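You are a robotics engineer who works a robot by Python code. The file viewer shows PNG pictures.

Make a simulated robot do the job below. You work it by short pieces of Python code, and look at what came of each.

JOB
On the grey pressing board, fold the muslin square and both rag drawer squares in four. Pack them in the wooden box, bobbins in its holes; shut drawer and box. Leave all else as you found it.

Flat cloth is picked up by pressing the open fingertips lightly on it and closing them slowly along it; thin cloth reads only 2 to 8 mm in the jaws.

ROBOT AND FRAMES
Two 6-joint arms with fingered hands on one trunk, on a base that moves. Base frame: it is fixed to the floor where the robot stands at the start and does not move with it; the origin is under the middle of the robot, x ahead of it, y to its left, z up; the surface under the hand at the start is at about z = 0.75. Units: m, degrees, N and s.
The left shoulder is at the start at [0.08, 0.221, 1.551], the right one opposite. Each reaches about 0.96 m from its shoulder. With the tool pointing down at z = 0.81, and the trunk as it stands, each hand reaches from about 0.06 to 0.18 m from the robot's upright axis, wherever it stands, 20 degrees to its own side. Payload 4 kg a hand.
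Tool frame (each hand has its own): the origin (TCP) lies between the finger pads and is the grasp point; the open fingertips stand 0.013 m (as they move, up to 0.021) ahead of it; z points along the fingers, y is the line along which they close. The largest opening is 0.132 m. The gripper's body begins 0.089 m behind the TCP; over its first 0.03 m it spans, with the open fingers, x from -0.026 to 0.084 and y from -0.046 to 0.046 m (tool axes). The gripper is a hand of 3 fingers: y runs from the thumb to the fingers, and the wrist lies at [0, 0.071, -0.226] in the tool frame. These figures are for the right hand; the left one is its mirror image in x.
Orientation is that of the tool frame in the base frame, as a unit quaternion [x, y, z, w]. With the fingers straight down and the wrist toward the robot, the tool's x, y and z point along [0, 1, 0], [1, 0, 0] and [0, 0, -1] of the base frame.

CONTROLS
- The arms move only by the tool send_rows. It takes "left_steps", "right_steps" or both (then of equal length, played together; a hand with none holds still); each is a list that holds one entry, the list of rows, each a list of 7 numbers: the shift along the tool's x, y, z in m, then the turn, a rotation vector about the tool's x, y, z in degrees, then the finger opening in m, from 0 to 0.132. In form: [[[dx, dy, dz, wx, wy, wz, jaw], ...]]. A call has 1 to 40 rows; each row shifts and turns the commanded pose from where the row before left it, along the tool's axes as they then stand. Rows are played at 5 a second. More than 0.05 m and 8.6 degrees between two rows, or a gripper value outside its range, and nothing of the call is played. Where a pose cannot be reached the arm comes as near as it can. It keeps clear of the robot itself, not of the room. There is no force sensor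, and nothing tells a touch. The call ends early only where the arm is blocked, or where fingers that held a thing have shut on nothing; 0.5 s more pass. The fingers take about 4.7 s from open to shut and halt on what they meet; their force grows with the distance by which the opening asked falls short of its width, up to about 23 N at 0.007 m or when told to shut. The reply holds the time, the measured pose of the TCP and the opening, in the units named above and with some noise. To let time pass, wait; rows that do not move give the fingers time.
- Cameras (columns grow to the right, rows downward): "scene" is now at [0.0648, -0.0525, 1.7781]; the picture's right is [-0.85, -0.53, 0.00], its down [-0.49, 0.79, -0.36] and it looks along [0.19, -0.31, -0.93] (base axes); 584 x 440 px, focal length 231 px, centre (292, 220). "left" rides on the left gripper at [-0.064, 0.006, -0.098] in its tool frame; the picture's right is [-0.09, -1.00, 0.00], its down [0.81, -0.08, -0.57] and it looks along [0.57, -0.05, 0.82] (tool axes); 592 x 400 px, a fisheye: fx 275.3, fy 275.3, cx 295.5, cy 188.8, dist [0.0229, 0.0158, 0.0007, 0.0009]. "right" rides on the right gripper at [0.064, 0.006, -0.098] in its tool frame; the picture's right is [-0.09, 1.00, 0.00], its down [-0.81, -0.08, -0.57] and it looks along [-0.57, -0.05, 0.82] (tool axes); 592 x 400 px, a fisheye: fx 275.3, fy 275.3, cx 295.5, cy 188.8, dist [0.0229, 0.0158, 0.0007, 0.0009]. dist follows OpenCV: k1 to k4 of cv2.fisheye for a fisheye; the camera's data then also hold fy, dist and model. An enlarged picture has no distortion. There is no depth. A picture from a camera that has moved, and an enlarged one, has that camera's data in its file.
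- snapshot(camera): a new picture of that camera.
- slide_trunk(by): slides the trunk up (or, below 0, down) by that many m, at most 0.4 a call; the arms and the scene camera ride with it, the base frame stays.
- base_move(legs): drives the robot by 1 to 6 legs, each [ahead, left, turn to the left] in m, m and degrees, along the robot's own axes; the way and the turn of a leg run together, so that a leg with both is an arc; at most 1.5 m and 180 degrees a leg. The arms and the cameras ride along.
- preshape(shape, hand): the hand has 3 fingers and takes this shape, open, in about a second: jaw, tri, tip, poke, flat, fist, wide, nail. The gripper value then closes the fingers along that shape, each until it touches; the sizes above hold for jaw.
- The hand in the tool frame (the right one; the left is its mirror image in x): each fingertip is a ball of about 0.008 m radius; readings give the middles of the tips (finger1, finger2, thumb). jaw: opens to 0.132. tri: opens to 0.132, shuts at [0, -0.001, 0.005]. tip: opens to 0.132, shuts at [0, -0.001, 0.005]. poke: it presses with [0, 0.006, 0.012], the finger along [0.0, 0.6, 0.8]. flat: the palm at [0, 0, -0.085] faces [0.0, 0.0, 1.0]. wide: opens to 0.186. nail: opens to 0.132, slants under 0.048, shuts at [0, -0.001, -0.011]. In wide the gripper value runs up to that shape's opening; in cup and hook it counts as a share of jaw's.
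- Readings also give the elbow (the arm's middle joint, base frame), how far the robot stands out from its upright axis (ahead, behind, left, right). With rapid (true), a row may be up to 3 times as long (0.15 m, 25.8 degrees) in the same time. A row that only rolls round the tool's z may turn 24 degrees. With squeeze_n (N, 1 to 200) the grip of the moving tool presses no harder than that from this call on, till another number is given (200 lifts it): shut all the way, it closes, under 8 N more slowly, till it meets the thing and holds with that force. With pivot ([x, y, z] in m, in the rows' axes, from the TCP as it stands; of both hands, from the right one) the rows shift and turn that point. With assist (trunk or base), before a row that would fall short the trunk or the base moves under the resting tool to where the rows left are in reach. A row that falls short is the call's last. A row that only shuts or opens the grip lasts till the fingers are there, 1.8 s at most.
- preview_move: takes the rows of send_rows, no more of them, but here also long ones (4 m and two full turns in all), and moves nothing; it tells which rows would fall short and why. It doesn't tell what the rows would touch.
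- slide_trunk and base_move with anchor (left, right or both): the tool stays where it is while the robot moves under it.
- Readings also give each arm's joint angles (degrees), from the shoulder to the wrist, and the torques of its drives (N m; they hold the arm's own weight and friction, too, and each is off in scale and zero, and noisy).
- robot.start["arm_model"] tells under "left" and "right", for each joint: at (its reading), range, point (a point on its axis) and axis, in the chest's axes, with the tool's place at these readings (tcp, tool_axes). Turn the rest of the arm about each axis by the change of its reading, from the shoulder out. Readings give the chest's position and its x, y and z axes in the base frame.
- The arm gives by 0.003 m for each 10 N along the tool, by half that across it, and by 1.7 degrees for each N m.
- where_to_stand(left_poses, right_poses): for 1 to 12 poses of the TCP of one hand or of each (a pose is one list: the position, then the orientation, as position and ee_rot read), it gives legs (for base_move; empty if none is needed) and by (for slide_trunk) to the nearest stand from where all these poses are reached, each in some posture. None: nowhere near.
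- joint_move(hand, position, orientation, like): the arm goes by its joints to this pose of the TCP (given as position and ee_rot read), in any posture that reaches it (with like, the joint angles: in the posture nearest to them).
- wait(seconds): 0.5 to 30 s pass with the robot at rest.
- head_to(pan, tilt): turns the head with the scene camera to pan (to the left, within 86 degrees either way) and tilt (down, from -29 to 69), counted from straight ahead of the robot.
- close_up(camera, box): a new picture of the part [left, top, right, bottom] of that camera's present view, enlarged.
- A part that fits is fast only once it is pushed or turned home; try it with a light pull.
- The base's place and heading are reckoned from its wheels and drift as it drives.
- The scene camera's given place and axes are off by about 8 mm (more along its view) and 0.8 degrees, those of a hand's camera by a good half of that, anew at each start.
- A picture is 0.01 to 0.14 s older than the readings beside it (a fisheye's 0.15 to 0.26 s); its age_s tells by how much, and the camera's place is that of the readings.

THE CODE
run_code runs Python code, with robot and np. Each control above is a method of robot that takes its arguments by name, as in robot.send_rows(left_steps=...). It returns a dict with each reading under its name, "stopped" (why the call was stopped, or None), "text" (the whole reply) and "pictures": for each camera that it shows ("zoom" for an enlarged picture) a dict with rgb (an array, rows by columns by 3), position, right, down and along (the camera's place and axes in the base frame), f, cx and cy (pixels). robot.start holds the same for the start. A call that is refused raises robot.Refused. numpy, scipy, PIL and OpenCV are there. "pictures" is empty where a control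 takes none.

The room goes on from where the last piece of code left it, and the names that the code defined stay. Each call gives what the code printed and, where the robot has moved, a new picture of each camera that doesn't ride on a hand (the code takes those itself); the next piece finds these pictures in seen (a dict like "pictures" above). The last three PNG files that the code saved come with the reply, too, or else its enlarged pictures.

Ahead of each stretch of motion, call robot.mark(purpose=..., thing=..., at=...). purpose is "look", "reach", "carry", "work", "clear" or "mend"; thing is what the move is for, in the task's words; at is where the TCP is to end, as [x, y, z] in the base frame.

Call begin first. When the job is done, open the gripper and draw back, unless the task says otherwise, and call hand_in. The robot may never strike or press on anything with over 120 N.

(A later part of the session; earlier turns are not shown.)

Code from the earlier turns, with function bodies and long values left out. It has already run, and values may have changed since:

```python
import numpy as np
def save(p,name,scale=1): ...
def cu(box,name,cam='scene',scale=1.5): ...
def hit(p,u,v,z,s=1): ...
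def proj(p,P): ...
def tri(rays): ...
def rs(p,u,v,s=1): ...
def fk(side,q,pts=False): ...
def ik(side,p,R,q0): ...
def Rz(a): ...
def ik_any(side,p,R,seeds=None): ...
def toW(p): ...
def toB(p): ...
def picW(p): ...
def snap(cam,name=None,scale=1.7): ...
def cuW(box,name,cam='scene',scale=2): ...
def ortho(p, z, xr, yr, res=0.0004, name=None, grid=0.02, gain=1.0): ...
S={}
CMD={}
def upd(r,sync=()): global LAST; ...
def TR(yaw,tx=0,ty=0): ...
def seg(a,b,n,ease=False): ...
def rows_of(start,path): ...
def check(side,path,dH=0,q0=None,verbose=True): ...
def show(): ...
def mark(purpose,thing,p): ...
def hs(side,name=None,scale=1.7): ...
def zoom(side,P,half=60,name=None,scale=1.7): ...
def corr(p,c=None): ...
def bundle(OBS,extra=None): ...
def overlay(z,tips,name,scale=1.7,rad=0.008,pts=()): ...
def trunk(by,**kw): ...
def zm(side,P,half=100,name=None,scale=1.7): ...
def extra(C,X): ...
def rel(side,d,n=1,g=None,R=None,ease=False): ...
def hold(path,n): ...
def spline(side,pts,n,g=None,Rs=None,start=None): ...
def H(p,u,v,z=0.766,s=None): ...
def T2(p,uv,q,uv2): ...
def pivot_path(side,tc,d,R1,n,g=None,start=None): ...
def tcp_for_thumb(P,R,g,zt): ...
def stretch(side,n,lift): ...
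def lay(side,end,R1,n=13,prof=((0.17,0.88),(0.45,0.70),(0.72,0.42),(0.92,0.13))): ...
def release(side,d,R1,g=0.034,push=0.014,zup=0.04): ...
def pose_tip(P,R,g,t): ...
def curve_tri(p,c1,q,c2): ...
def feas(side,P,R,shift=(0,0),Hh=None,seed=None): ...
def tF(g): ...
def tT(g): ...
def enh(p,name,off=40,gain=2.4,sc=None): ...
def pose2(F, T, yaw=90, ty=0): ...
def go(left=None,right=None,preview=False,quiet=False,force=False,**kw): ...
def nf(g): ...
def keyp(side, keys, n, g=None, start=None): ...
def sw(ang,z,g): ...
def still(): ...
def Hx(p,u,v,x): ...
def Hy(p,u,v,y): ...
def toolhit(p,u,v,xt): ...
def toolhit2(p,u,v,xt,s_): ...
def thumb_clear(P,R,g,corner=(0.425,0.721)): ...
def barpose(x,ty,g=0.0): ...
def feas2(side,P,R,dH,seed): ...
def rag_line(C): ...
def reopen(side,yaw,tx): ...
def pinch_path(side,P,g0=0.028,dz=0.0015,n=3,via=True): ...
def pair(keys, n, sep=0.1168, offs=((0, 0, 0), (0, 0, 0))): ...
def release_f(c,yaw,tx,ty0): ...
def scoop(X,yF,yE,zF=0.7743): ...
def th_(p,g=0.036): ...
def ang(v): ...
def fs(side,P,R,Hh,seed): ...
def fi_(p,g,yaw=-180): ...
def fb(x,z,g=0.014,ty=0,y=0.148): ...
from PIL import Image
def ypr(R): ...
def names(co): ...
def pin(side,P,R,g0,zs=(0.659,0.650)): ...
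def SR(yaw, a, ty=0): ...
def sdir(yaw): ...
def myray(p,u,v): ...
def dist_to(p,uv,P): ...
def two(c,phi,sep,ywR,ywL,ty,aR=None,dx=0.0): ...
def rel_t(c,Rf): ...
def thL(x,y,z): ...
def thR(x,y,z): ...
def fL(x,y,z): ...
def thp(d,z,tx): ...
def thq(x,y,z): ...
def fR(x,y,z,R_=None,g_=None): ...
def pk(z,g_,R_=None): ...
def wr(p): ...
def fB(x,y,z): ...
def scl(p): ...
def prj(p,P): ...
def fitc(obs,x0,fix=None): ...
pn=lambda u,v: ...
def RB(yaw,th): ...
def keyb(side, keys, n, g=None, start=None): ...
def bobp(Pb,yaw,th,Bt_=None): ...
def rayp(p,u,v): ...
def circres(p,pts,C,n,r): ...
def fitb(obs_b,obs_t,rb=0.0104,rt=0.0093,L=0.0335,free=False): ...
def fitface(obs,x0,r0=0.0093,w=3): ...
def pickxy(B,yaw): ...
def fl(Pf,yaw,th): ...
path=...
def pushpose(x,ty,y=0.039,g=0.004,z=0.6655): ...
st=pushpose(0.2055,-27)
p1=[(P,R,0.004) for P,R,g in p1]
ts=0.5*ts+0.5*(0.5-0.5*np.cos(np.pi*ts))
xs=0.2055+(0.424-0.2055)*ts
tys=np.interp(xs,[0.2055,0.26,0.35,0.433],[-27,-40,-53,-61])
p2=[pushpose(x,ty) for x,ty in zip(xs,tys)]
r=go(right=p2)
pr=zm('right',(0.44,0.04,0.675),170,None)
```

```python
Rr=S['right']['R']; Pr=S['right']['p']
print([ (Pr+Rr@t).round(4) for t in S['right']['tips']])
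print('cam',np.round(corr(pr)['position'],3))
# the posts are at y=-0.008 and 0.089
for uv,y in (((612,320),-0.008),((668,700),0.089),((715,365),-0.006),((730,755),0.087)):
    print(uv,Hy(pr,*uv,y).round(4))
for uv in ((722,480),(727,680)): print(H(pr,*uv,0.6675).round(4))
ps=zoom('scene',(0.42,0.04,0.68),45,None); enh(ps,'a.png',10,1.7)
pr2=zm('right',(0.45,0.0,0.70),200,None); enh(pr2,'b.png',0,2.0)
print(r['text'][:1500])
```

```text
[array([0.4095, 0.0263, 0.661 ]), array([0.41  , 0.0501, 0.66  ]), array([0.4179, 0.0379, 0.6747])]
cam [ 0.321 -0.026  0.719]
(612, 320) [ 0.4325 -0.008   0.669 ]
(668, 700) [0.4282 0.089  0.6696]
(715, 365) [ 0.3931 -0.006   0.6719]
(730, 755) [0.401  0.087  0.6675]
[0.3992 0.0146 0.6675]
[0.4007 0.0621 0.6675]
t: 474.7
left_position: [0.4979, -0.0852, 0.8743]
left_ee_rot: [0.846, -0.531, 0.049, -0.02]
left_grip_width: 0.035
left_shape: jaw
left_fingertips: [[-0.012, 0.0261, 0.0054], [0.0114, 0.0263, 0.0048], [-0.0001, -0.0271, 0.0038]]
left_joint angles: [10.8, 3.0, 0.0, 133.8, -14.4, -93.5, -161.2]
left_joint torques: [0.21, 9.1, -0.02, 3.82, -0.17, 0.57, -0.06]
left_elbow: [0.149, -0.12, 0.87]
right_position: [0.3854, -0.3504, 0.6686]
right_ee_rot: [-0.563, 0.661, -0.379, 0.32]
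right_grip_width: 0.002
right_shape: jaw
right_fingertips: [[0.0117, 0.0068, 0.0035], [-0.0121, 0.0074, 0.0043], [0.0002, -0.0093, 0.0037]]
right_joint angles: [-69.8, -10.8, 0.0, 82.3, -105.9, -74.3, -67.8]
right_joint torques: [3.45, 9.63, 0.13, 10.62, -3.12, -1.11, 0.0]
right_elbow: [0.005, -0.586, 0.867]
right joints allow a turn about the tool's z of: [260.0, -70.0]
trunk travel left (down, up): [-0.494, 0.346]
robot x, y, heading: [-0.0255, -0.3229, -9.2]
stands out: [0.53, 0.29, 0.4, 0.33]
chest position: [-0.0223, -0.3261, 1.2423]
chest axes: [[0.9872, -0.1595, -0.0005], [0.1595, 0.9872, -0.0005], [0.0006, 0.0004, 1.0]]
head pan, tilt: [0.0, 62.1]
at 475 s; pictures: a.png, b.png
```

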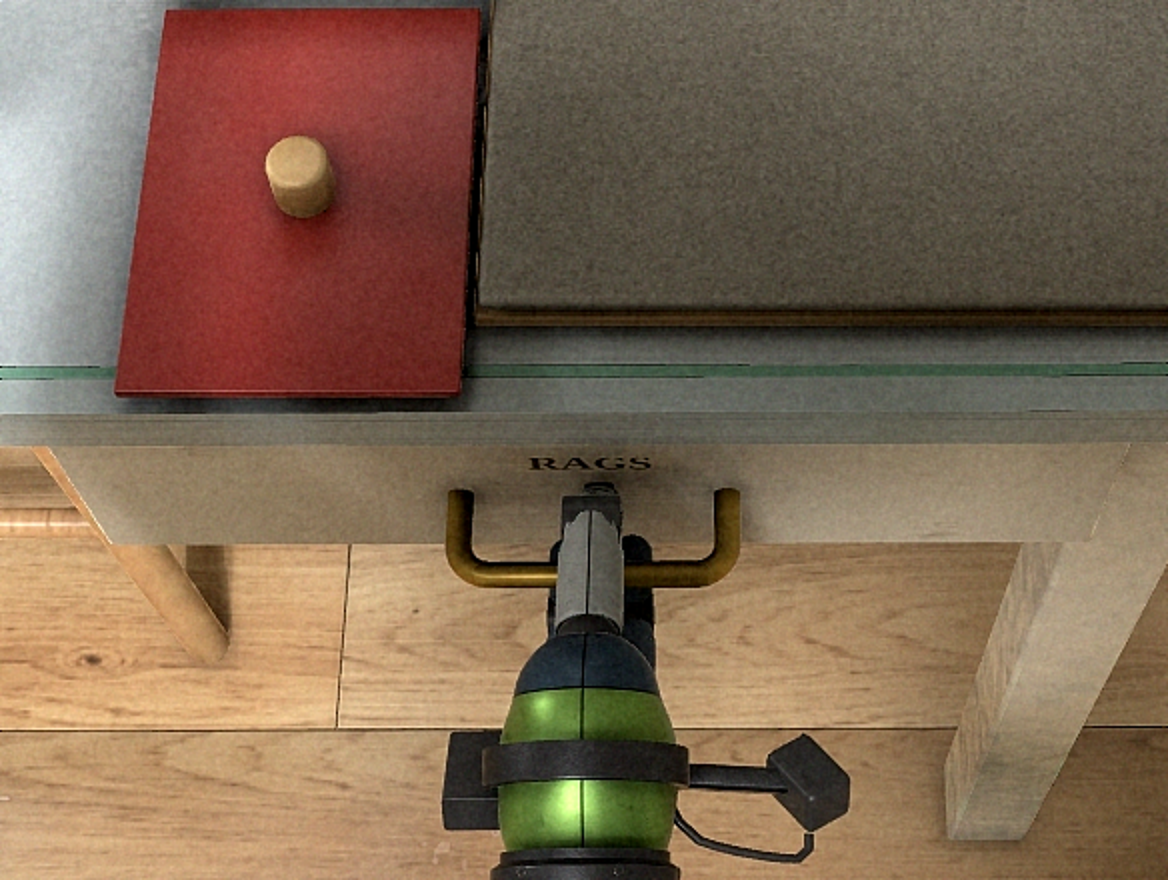

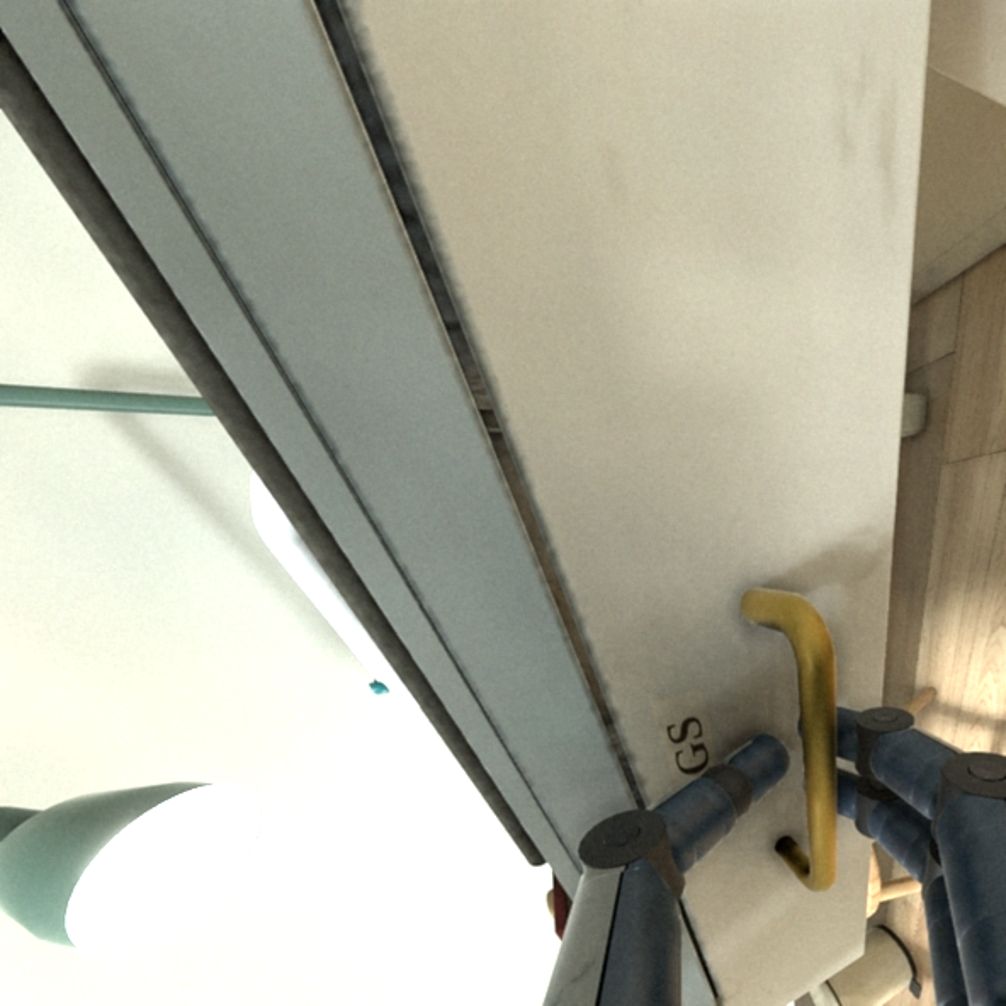

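```python
def Htool(p,u,v,xt):
    o,d=rayp(p,u,v); Rr=S['right']['R']; Pr=S['right']['p']; o=Rr.T@(o-Pr); d=Rr.T@d; t=(xt-o[0])/d[0]; return (o+t*d).round(4)
print('thumb PIP',Htool(pr,412,685,0.011),'rim',Htool(pr,343,712,0.011),Htool(pr,483,660,0.011))
print('thumb DIP',Htool(pr,565,610,0.003),'finger DIP',Htool(pr,828,495,0.021),'finger PIP',Htool(pr,985,580,0.022))
print('table edge lower',[Hx(pr,*uv,0.426).round(4) for uv in ((183,10),(300,325),(430,630))])
print('panel top',[Hx(pr,*uv,0.433).round(4) for uv in ((217,10),(330,320))])
print('table upper',[Hx(pr,*uv,0.426).round(4) for uv in ((5,170),(200,500))], H(ps,588,412,0.749).round(4),H(ps,588,444,0.721).round(4))
def panelpose(xp,ty,z,g=0.0,y=0.039):
    R=TR(180,0,ty); return (np.array([xp-0.0128,y,z]),R,g)
for ty in (-72,-76,-80):
    P,R,g=panelpose(0.468,ty,0.657)
    k=P+R@np.array([0,-0.037,-0.037]); b=R.T@(np.array([0.4335,0.039,0.6675])-P)
    print(ty,'knuckle',k.round(4),'bar in tool',b.round(4)); check('right',seg(CMD['right'],(P,R,g),6))
```

```text
thumb PIP [ 0.011  -0.0404 -0.0421] rim [ 0.011  -0.0483 -0.0467] [ 0.011  -0.0312 -0.0377]
thumb DIP [ 0.003  -0.0241 -0.0148] finger DIP [ 0.021   0.0237 -0.013 ] finger PIP [ 0.022   0.0362 -0.0425]
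table edge lower [array([ 0.426 , -0.0486,  0.7193]), array([ 0.426 , -0.0162,  0.7206]), array([0.426 , 0.0393, 0.72  ])]
panel top [array([ 0.433 , -0.0502,  0.7157]), array([ 0.433 , -0.0156,  0.7164])]
table upper [array([ 0.426 , -0.0356,  0.7425]), array([0.426 , 0.0042, 0.7427])] [0.428  0.0385 0.749 ] [0.4281 0.0398 0.721 ]
-72 knuckle [0.4314 0.039  0.7036] bar in tool [-0.     -0.0033 -0.0239]
right ik err 0.0000 min [ -68.   -9.    0.   62. -123.  -80.  -64.] max [ -62.   -3.    0.   79. -110.  -74.  -51.] end [ -62.   -3.    0.   62. -123.  -80.  -51.]
-76 knuckle [0.4283 0.039  0.7019] bar in tool [-0.     -0.0049 -0.0236]
right ik err 0.0000 min [ -68.   -9.    0.   56. -127.  -84.  -64.] max [ -62.   -0.    0.   78. -110.  -75.  -47.] end [ -62.   -0.    0.   56. -127.  -84.  -47.]
-80 knuckle [0.4252 0.039  0.6999] bar in tool [-0.     -0.0066 -0.0232]
right ik err 0.0000 min [ -68.   -9.    0.   49. -130.  -90.  -63.] max [ -62.    2.    0.   78. -111.  -75.  -44.] end [ -62.    2.    0.   49. -130.  -90.  -44.]
at 475 s; pictures: none, as the robot has not moved
```

```python
ks=[(0.4165,0.6645,-64),(0.421,0.6595,-68),(0.428,0.6565,-72.5),(0.437,0.655,-76),(0.446,0.6545,-78),(0.454,0.6545,-79),(0.4585,0.6545,-79),(0.461,0.6545,-79)]
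p3=[(np.array([x,0.039,z]),TR(180,0,ty),0.0) for x,z,ty in ks]
mark('work','drawer',p3[-1][0])
r=go(right=p3)
still()
pr=zm('right',(0.465,0.02,0.685),170,None); enh(pr,'a.png',0,2.2)
print(r['right_joint torques'])
```

```text
t 477.1
left p [0.4768 0.3176 0.8752] d(mm) [-3.2 -2.4  0.2] rot [-0.1 -0.2 -0. ] g 0.035 tips [[-0.012, 0.0261, 0.0054], [0.0114, 0.0263, 0.0048], [-0.0001, -0.0271, 0.0038]]
right p [0.4516 0.0391 0.6564] d(mm) [-9.4  0.1  1.9] rot [ 0.   2.2 -0.2] g 0.0 tips [[0.012, 0.0045, 0.003], [-0.0113, 0.0034, 0.0032], [0.0007, -0.0015, 0.0016]]
[4.71, 10.39, 0.12, 5.64, 0.14, 1.29, 0.29]
at 477 s; pictures: scene, a.png
```

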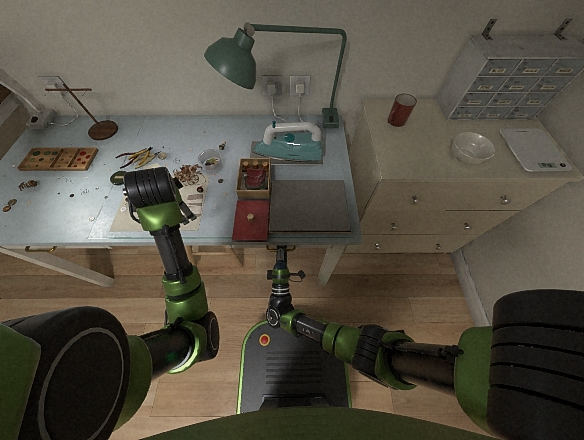

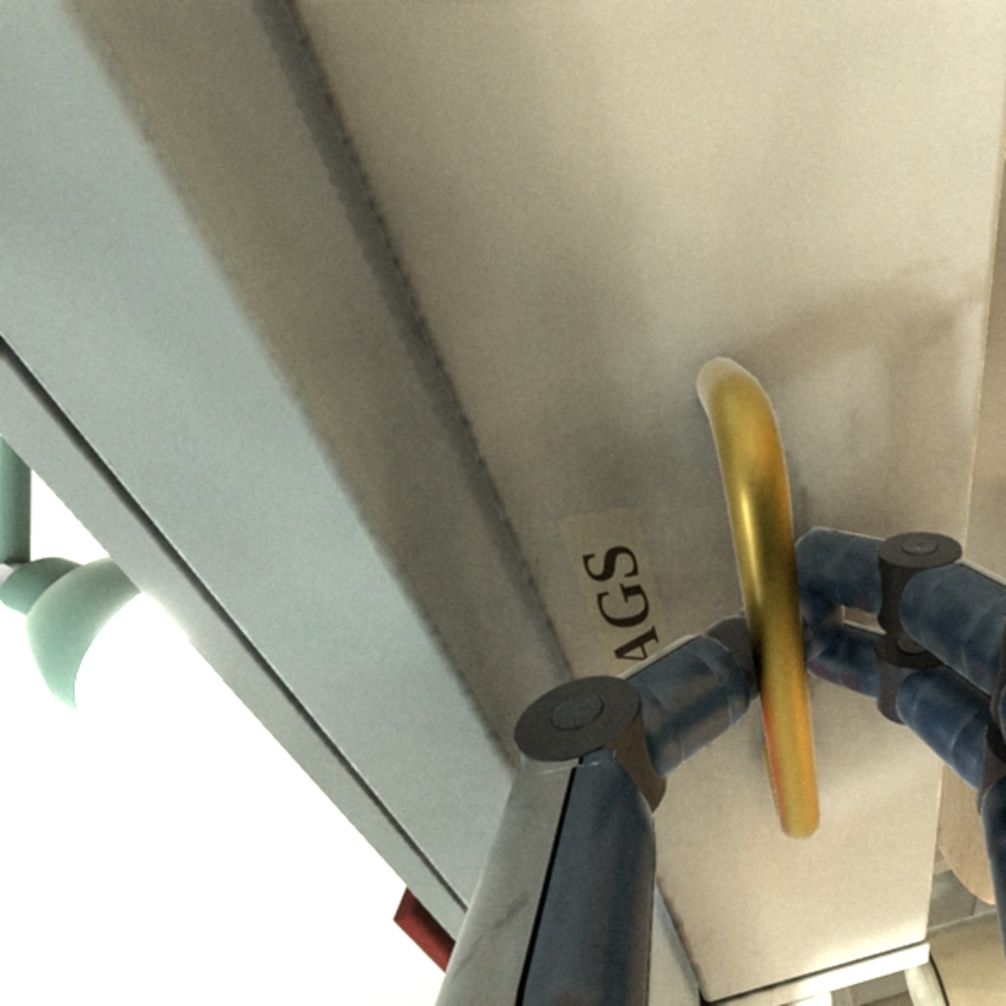

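```python
print('post',Hy(pr,715,372,-0.008).round(4),'bar end',Hy(pr,802,828,0.089).round(4),[H(pr,*uv,0.6675).round(4) for uv in ((760,500),(790,740))])
print('edge',[H(pr,*uv,0.7205).round(4) for uv in ((75,10),(290,385),(500,740))],'panel top',[H(pr,*uv,0.716).round(4) for uv in ((300,10),(470,420),(565,660))])
pa=zm('right',(0.465,0.22,0.64),60,None); enh(pa,'a.png',0,1.8)
p_=robot.snapshot(camera='right')['pictures']['right']; Image.fromarray(np.clip(np.asarray(p_['rgb']).astype(float)*1.8,0,255).astype(np.uint8)).resize((1184,800),Image.BICUBIC).save('b.png')
ps=zoom('scene',(0.45,0.04,0.66),60,None); enh(ps,'c.png',5,2.0)
```

```text
post [ 0.4923 -0.008   0.6667] bar end [0.4343 0.089  0.668 ] [array([0.4336, 0.0041, 0.6675]), array([0.4382, 0.0621, 0.6675])]
edge [array([ 0.4294, -0.0494,  0.7205]), array([ 0.4293, -0.0202,  0.7205]), array([0.4311, 0.0387, 0.7205])] panel top [array([ 0.4689, -0.0609,  0.716 ]), array([ 0.4689, -0.0085,  0.716 ]), array([0.4659, 0.0463, 0.716 ])]
at 477 s; pictures: a.png, b.png, c.png
```

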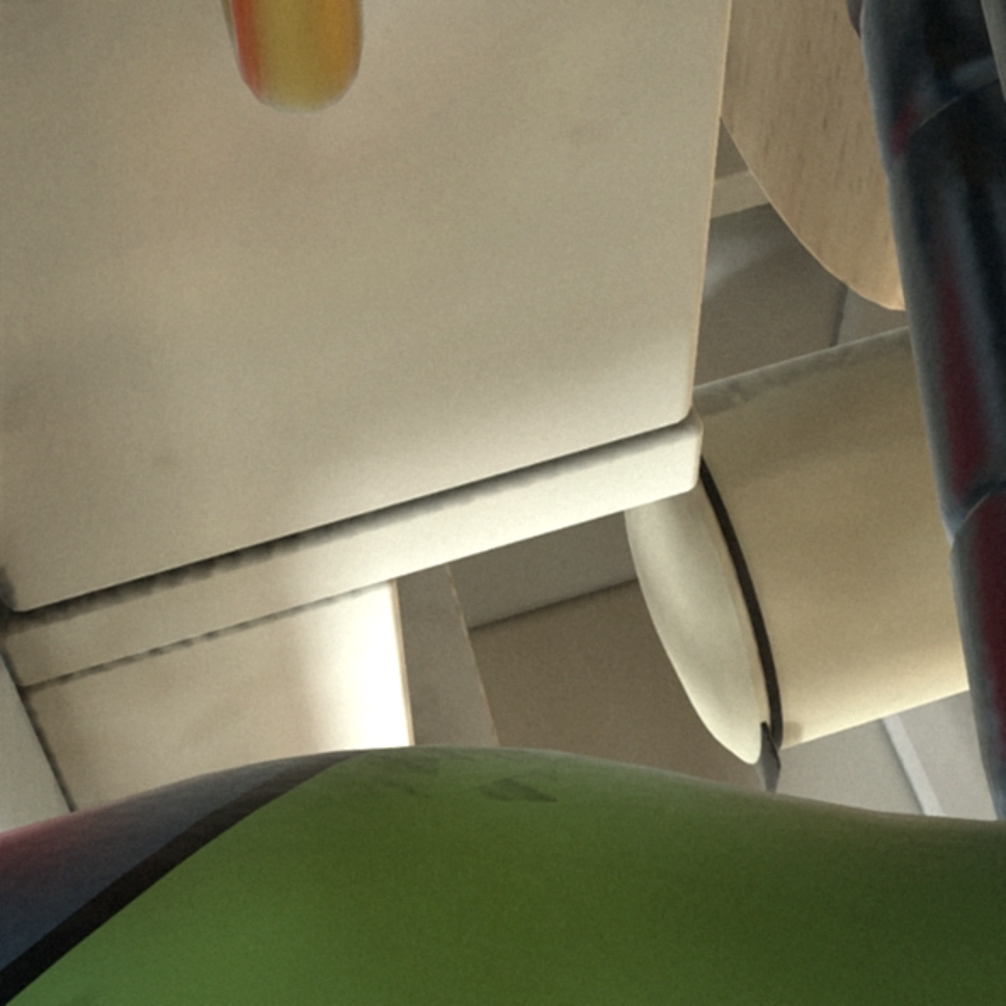

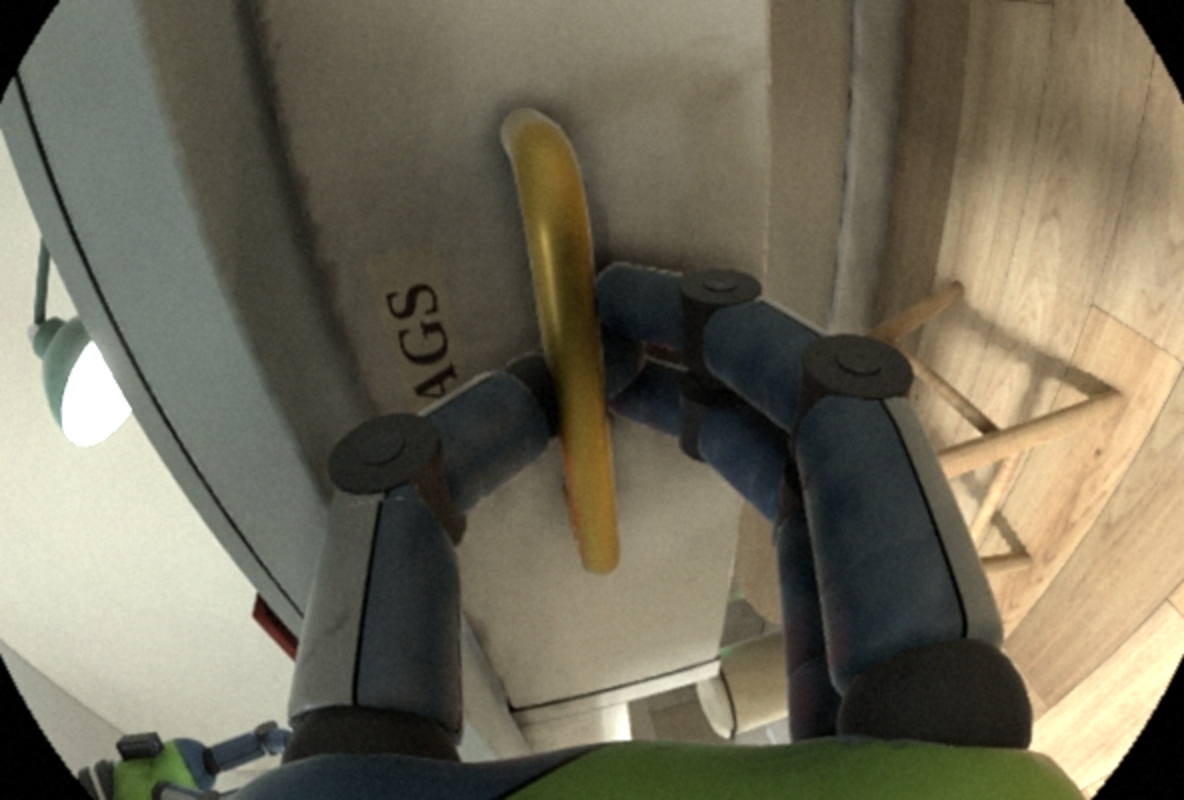

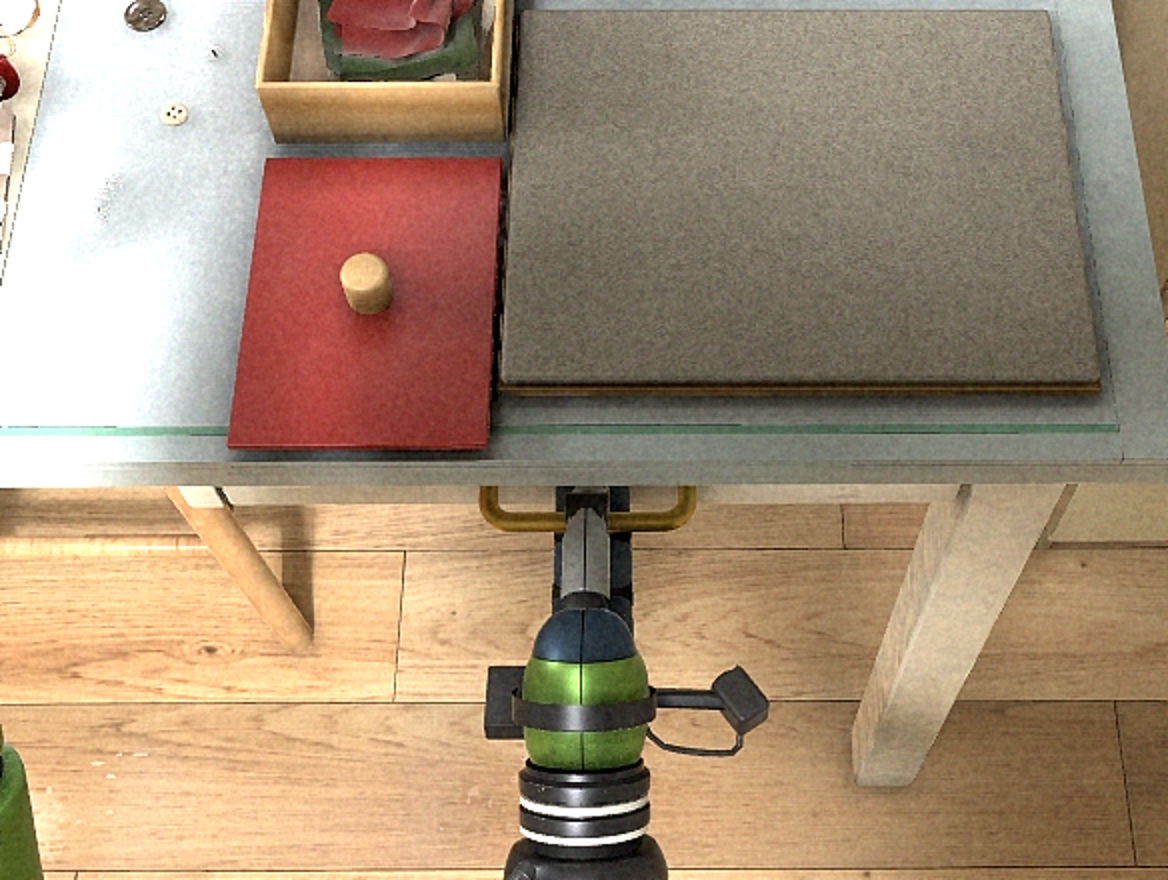

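```python
g1=0.030
p4=[(np.array([0.451,0.039,0.6555]),TR(180,0,-79),0.0),(np.array([0.449,0.039,0.657]),TR(180,0,-78.5),0.012),(np.array([0.449,0.039,0.657]),TR(180,0,-78.5),g1)]
ks=[(0.441,0.661,-77),(0.428,0.666,-75),(0.410,0.671,-71)]
p4+=[(np.array([x,0.039,z]),TR(180,0,ty),g1) for x,z,ty in ks]
KN=np.array([0.5095,0.141])
p5=keyp('right',[(None,180,0,-71),((0.383,0.042,0.688),180,0,-60),((0.365,0.052,0.725),180,0,-45),((0.368,0.072,0.772),180,0,-28),((0.41,0.10,0.815),180,0,-13),((0.475,0.13,0.826),180,0,-3),((KN[0]+0.001,KN[1],0.812),180,0,0)],14,g=0.034,start=p4[-1])
check('right',p4+p5)
for P,R,g in p4+p5:
    k=P+R@np.array([0,-0.045,-0.042]); t=P+R@np.array([0,-0.024,0.004]); print(P.round(3),'PIP',k[[0,2]].round(3),'thumb',t[[0,2]].round(3))
mark('clear','drawer',p4[-1][0])
r=go(right=p4)
still()
pr=zm('right',(0.45,0.03,0.675),150,None); enh(pr,'a.png',0,2.2)
```

```text
right ik err 0.0000 min [ -75.  -14.    0.   50. -129.  -90. -140.] max [-45.  24.   0. 118. -27. -75. -44.] end [ -45.   24.    0.   92.  -27.  -87. -140.]
[0.451 0.039 0.656] PIP [0.418 0.708] thumb [0.46  0.678]
[0.449 0.039 0.657] PIP [0.417 0.709] thumb [0.458 0.68 ]
[0.449 0.039 0.657] PIP [0.417 0.709] thumb [0.458 0.68 ]
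[0.441 0.039 0.661] PIP [0.41  0.714] thumb [0.45  0.683]
[0.428 0.039 0.666] PIP [0.399 0.72 ] thumb [0.438 0.688]
[0.41  0.039 0.671] PIP [0.385 0.727] thumb [0.422 0.692]
[0.392 0.041 0.681] PIP [0.374 0.739] thumb [0.406 0.701]
[0.378 0.043 0.694] PIP [0.367 0.754] thumb [0.394 0.712]
[0.369 0.048 0.711] PIP [0.366 0.772] thumb [0.387 0.727]
[0.364 0.054 0.73 ] PIP [0.368 0.791] thumb [0.384 0.743]
[0.363 0.061 0.749] PIP [0.374 0.809] thumb [0.385 0.76 ]
[0.366 0.069 0.767] PIP [0.384 0.826] thumb [0.389 0.775]
[0.374 0.078 0.784] PIP [0.398 0.84 ] thumb [0.398 0.79 ]
[0.387 0.087 0.799] PIP [0.416 0.853] thumb [0.411 0.803]
[0.404 0.097 0.811] PIP [0.437 0.863] thumb [0.428 0.814]
[0.423 0.107 0.821] PIP [0.46  0.871] thumb [0.447 0.822]
[0.444 0.117 0.827] PIP [0.484 0.874] thumb [0.468 0.826]
[0.466 0.127 0.828] PIP [0.508 0.873] thumb [0.49  0.825]
[0.488 0.134 0.822] PIP [0.532 0.865] thumb [0.512 0.819]
[0.51  0.141 0.812] PIP [0.556 0.854] thumb [0.534 0.808]
t 479.5
left p [0.4792 0.3181 0.8741] d(mm) [-0.8 -1.9 -0.9] rot [-0.1 -0.1 -0. ] g 0.035 tips [[-0.012, 0.0261, 0.0054], [0.0114, 0.0263, 0.0048], [-0.0001, -0.0271, 0.0038]]
right p [0.4105 0.0395 0.6717] d(mm) [0.5 0.5 0.7] rot [-0.3  0.1 -0.3] g 0.03 tips [[0.0121, 0.0228, 0.0053], [-0.0115, 0.0232, 0.0051], [-0.0005, -0.0241, 0.0032]]
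at 479 s; pictures: scene, a.png
```

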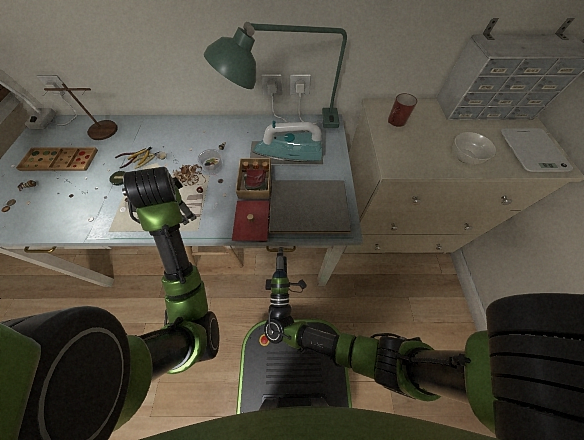

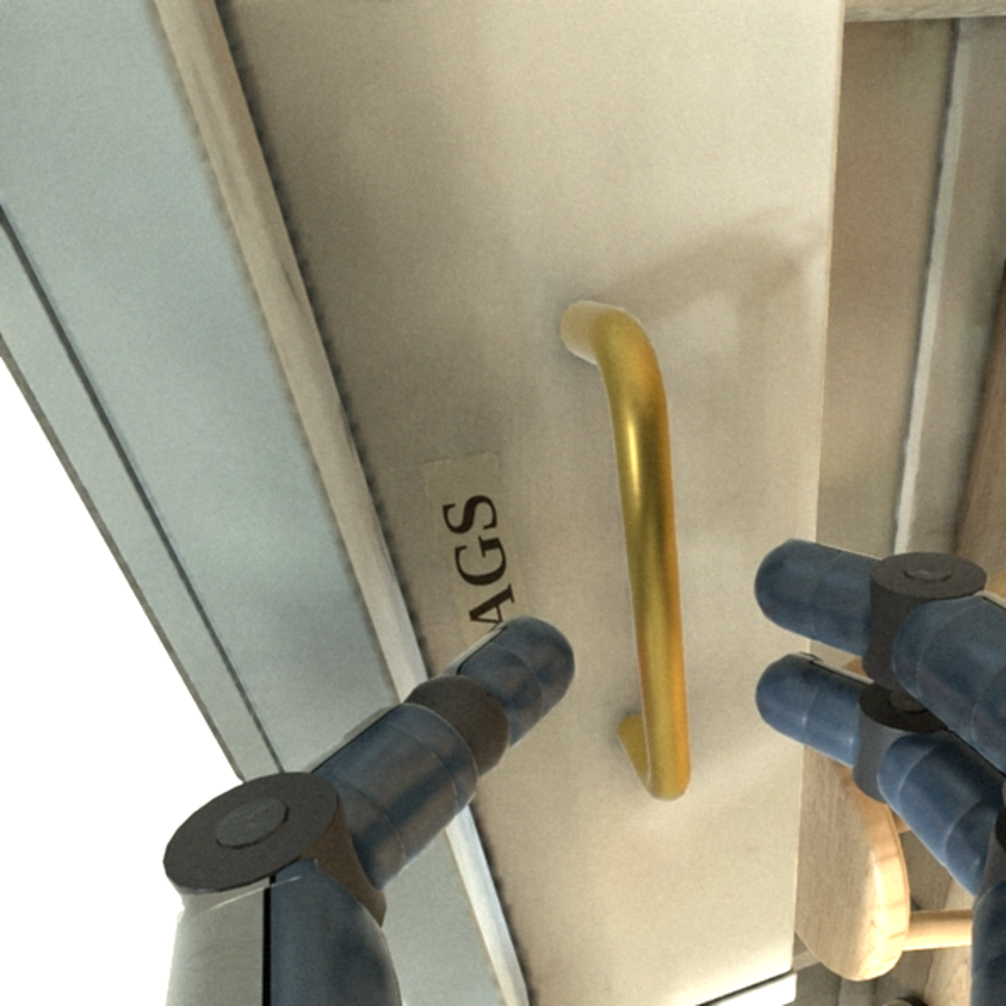

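```python
print('bar',[H(pr,*uv,0.6675).round(4) for uv in ((645,470),(663,700))],Hy(pr,668,785,0.087).round(4))
pa=zm('right',(0.466,0.225,0.655),50,None); enh(pa,'a.png',0,1.8)
ps=zoom('scene',(0.45,0.04,0.66),60,None); enh(ps,'c.png',5,2.0)
print(prj(ps,[(0.433,0.04,0.6675),(0.467,0.04,0.61)]))
```

```text
bar [array([0.4317, 0.011 , 0.6675]), array([0.4343, 0.0624, 0.6675])] [0.4341 0.087  0.6684]
[[588.0579 521.3137]
 [593.4216 501.7018]]
at 479 s; pictures: a.png, c.png
```

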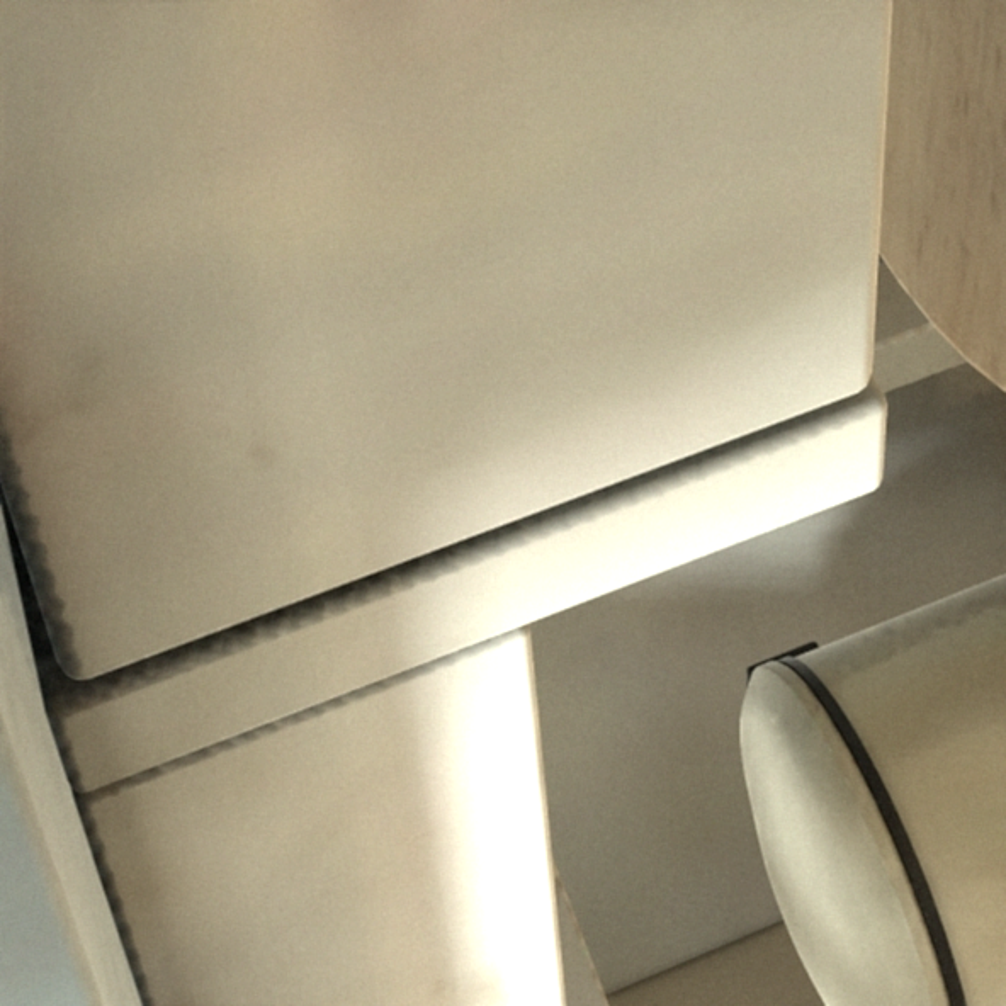

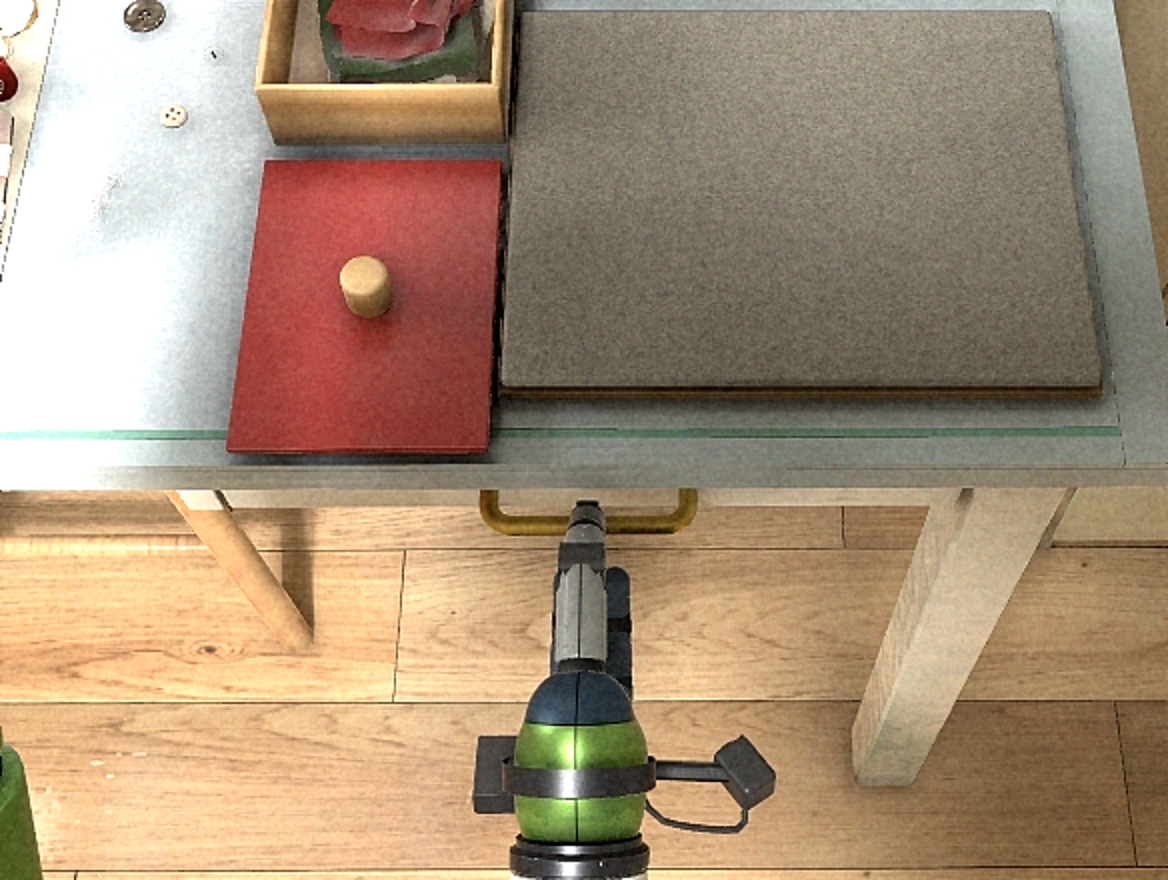

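```python
mark('reach','box lid',(KN[0]+0.002,KN[1],0.775))
r=go(right=p5)
still()
pr=zm('right',(0.51,0.135,0.765),165,None); enh(pr,'a.png',5,1.6)
pk=zm('right',(KN[0],KN[1],0.775),60,None); enh(pk,'b.png',5,1.5)
pl=zm('left',(0.52,0.15,0.76),110,None); enh(pl,'c.png',5,1.5)
```

```text
t 482.9
left p [0.4789 0.3184 0.8742] d(mm) [-1.1 -1.6 -0.8] rot [-0.1 -0.1 -0. ] g 0.035 tips [[-0.012, 0.0261, 0.0054], [0.0114, 0.0263, 0.0048], [-0.0001, -0.0271, 0.0038]]
right p [0.5121 0.1413 0.8119] d(mm) [ 1.6  0.3 -0.1] rot [-0.1  0.4 -0.1] g 0.0322 tips [[0.0121, 0.0246, 0.0058], [-0.0116, 0.0254, 0.0058], [0.0, -0.026, 0.0033]]
at 483 s; pictures: scene, a.png, b.png, c.png
```

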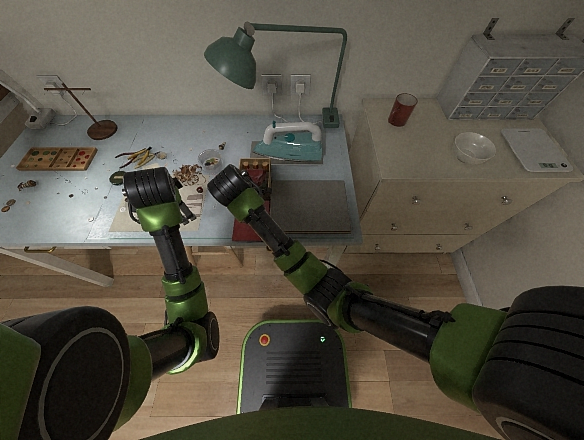

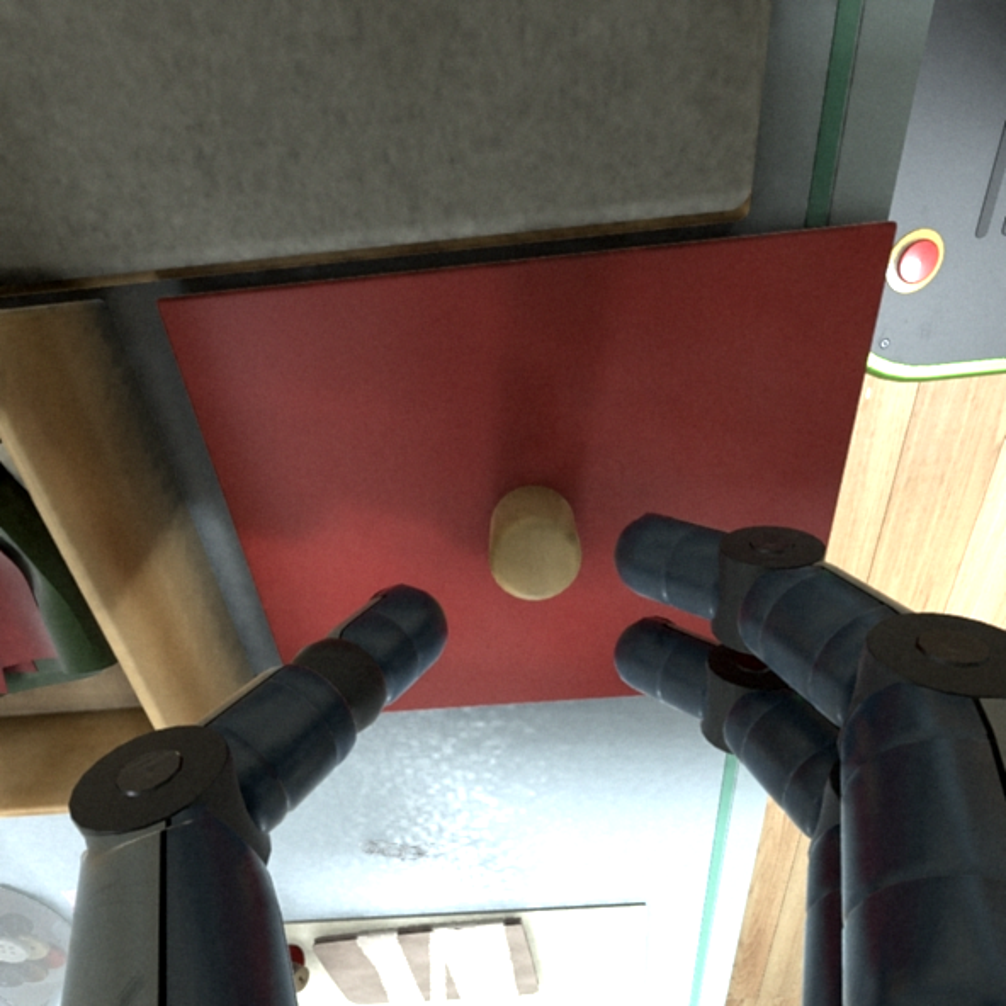

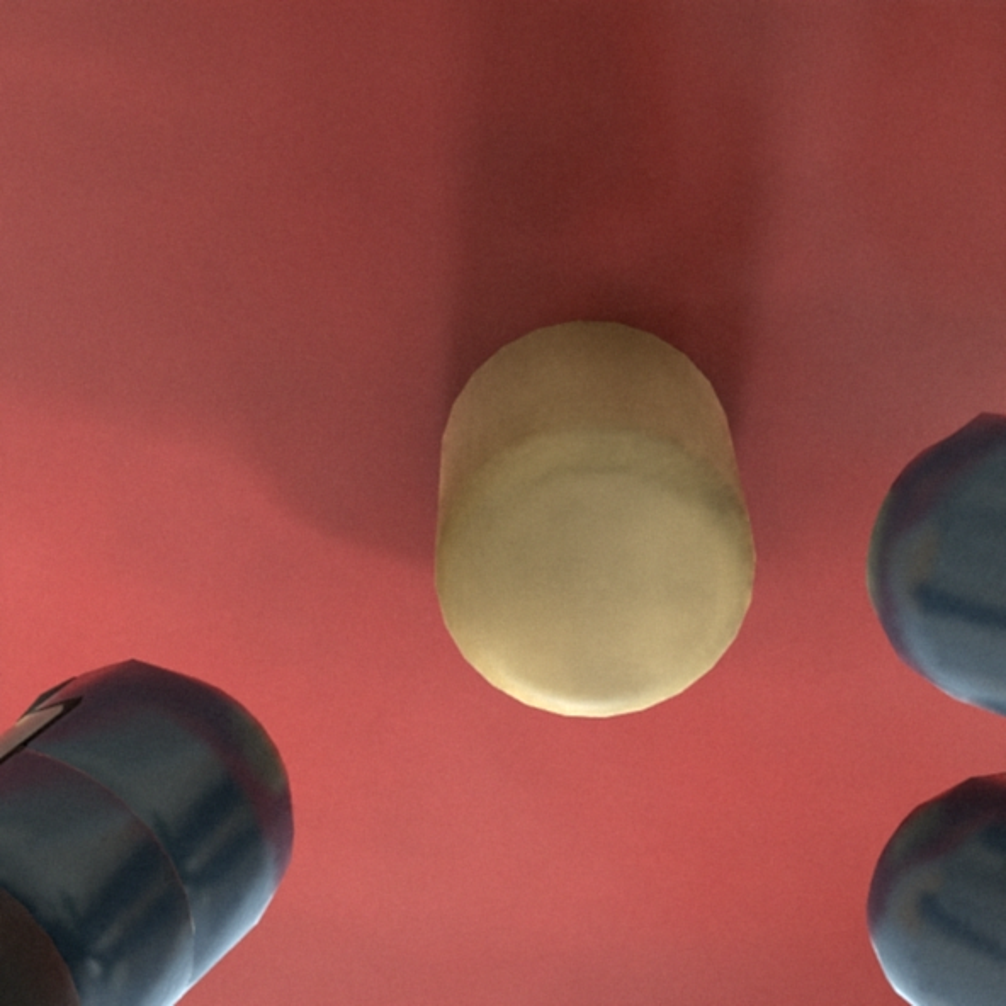

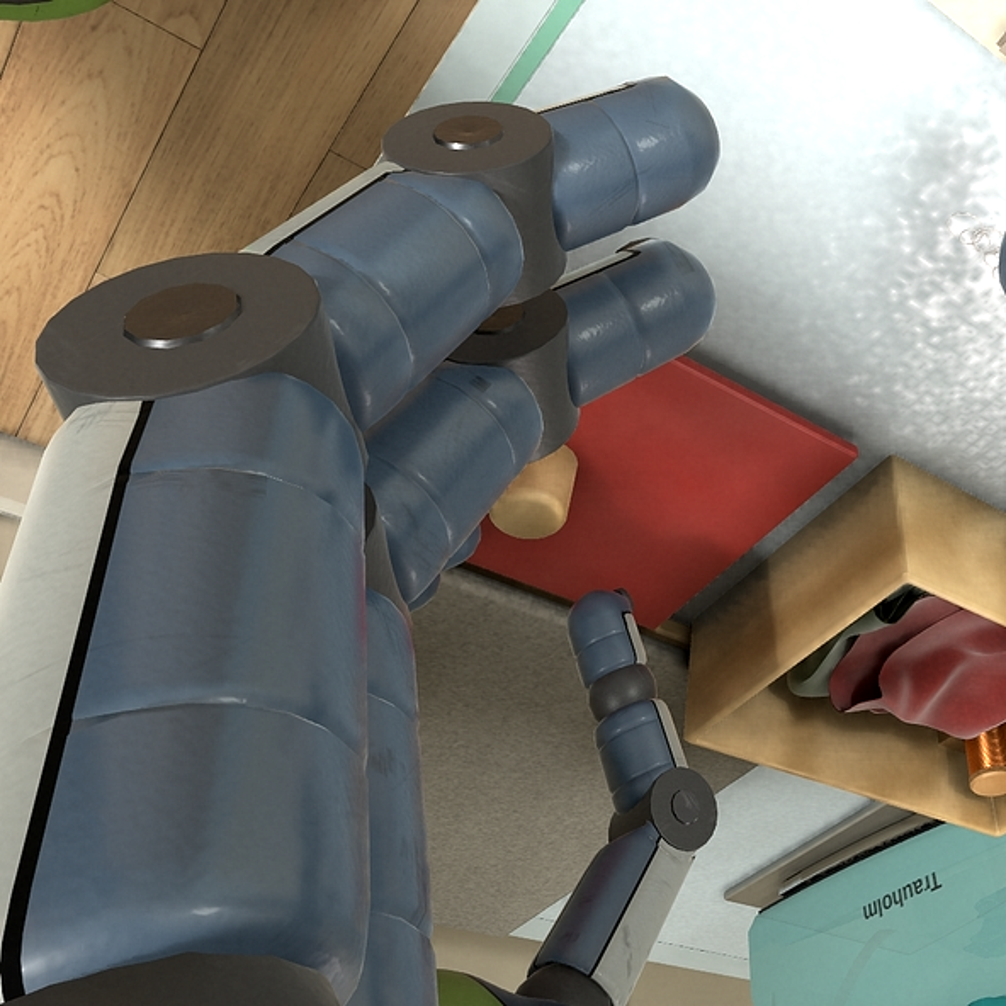

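```python
for z in (0.759,0.760,0.761):
    print(z,'knob base',fitc([(pk,[(441,455),(470,378),(530,333),(598,321),(660,338),(710,382),(733,445)])],[0.51,0.14,z,0.011],{2:z}))
    E=[H(pr,*uv,z)[:2] for uv in ((158,301),(896,223),(283,663),(826,550),(385,712),(640,695))]
    print(np.round(E,4).tolist(),'yaw right edge',np.degrees(np.arctan2(*(E[0]-E[1])[::-1])).round(2),'far edge',(np.degrees(np.arctan2(*(E[2]-E[0])[::-1]))-90).round(2),'near',(np.degrees(np.arctan2(*(E[3]-E[1])[::-1]))-90).round(2))
print('knob top',fitc([(pk,[(435,570),(450,640),(510,695),(590,717),(675,697),(735,635),(756,560)])],[0.51,0.14,0.778,0.011],{2:0.779}))
print('lid far-right',T2(pr,(158,301),pl,(657,629)))
print('box near wall top outer',[H(pr,*uv,0.797)[:2].round(4) for uv in ((5,430),(160,725))],'box foot',[H(pr,*uv,0.749)[:2].round(4) for uv in ((103,300),(255,675))])
print('L box', [H(pl,*uv,0.797)[:2].round(4) for uv in ((684,742),(905,572))], [H(pl,*uv,0.749)[:2].round(4) for uv in ((891,455),(692,625))])
```

```text
0.759 knob base (array([0.5103, 0.1419, 0.759 , 0.0111]), 0.02)
[[0.587, 0.0822], [0.4322, 0.084], [0.5889, 0.1778], [0.4327, 0.156], [0.5621, 0.1996], [0.4812, 0.2006]] yaw right edge -0.66 far edge -1.09 near -0.46
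0.76 knob base (array([0.5103, 0.1414, 0.76  , 0.011 ]), 0.02)
[[0.5865, 0.0822], [0.4327, 0.0839], [0.5884, 0.1771], [0.4332, 0.1555], [0.5618, 0.1988], [0.4814, 0.1998]] yaw right edge -0.66 far edge -1.09 near -0.46
0.761 knob base (array([0.5103, 0.141 , 0.761 , 0.011 ]), 0.02)
[[0.586, 0.0821], [0.4332, 0.0839], [0.5878, 0.1765], [0.4337, 0.155], [0.5614, 0.198], [0.4816, 0.199]] yaw right edge -0.66 far edge -1.09 near -0.46
knob top (array([0.5104, 0.1416, 0.779 , 0.0109]), 0.09)
lid far-right (array([0.5869, 0.0823, 0.7609]), 0.7)
box near wall top outer [array([0.6044, 0.0978]), array([0.6053, 0.1682])] box foot [array([0.6045, 0.081 ]), array([0.6045, 0.188 ])]
L box [array([0.6051, 0.0782]), array([0.604 , 0.1967])] [array([0.6059, 0.1947]), array([0.6067, 0.075 ])]
at 483 s; pictures: none, as the robot has not moved
```

```python
c=CMD['right']
path=seg(c,(np.array([0.5107,0.1412,0.7765]),c[1],0.026),4,True)
path+=[(path[-1][0],c[1],0.026),(path[-1][0],c[1],0.0)]
r=go(right=path,squeeze_n=14)
still()
pr=zm('right',(0.51,0.135,0.765),185,None); enh(pr,'a.png',5,1.6)
pk=zm('right',(0.5103,0.1415,0.772),70,None); enh(pk,'b.png',5,1.5)
```

```text
t 486.0
left p [0.479  0.3185 0.874 ] d(mm) [-1.  -1.5 -1. ] rot [-0.1 -0.1 -0. ] g 0.035 tips [[-0.012, 0.0261, 0.0054], [0.0114, 0.0263, 0.0048], [-0.0001, -0.0271, 0.0038]]
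right p [0.5116 0.1416 0.777 ] d(mm) [0.9 0.4 0.5] rot [-0.1  0.2 -0.1] g 0.0126 tips [[0.0119, 0.0149, 0.0051], [-0.0122, 0.0126, 0.0051], [-0.0006, -0.0148, 0.0041]]
at 486 s; pictures: scene, a.png, b.png
```

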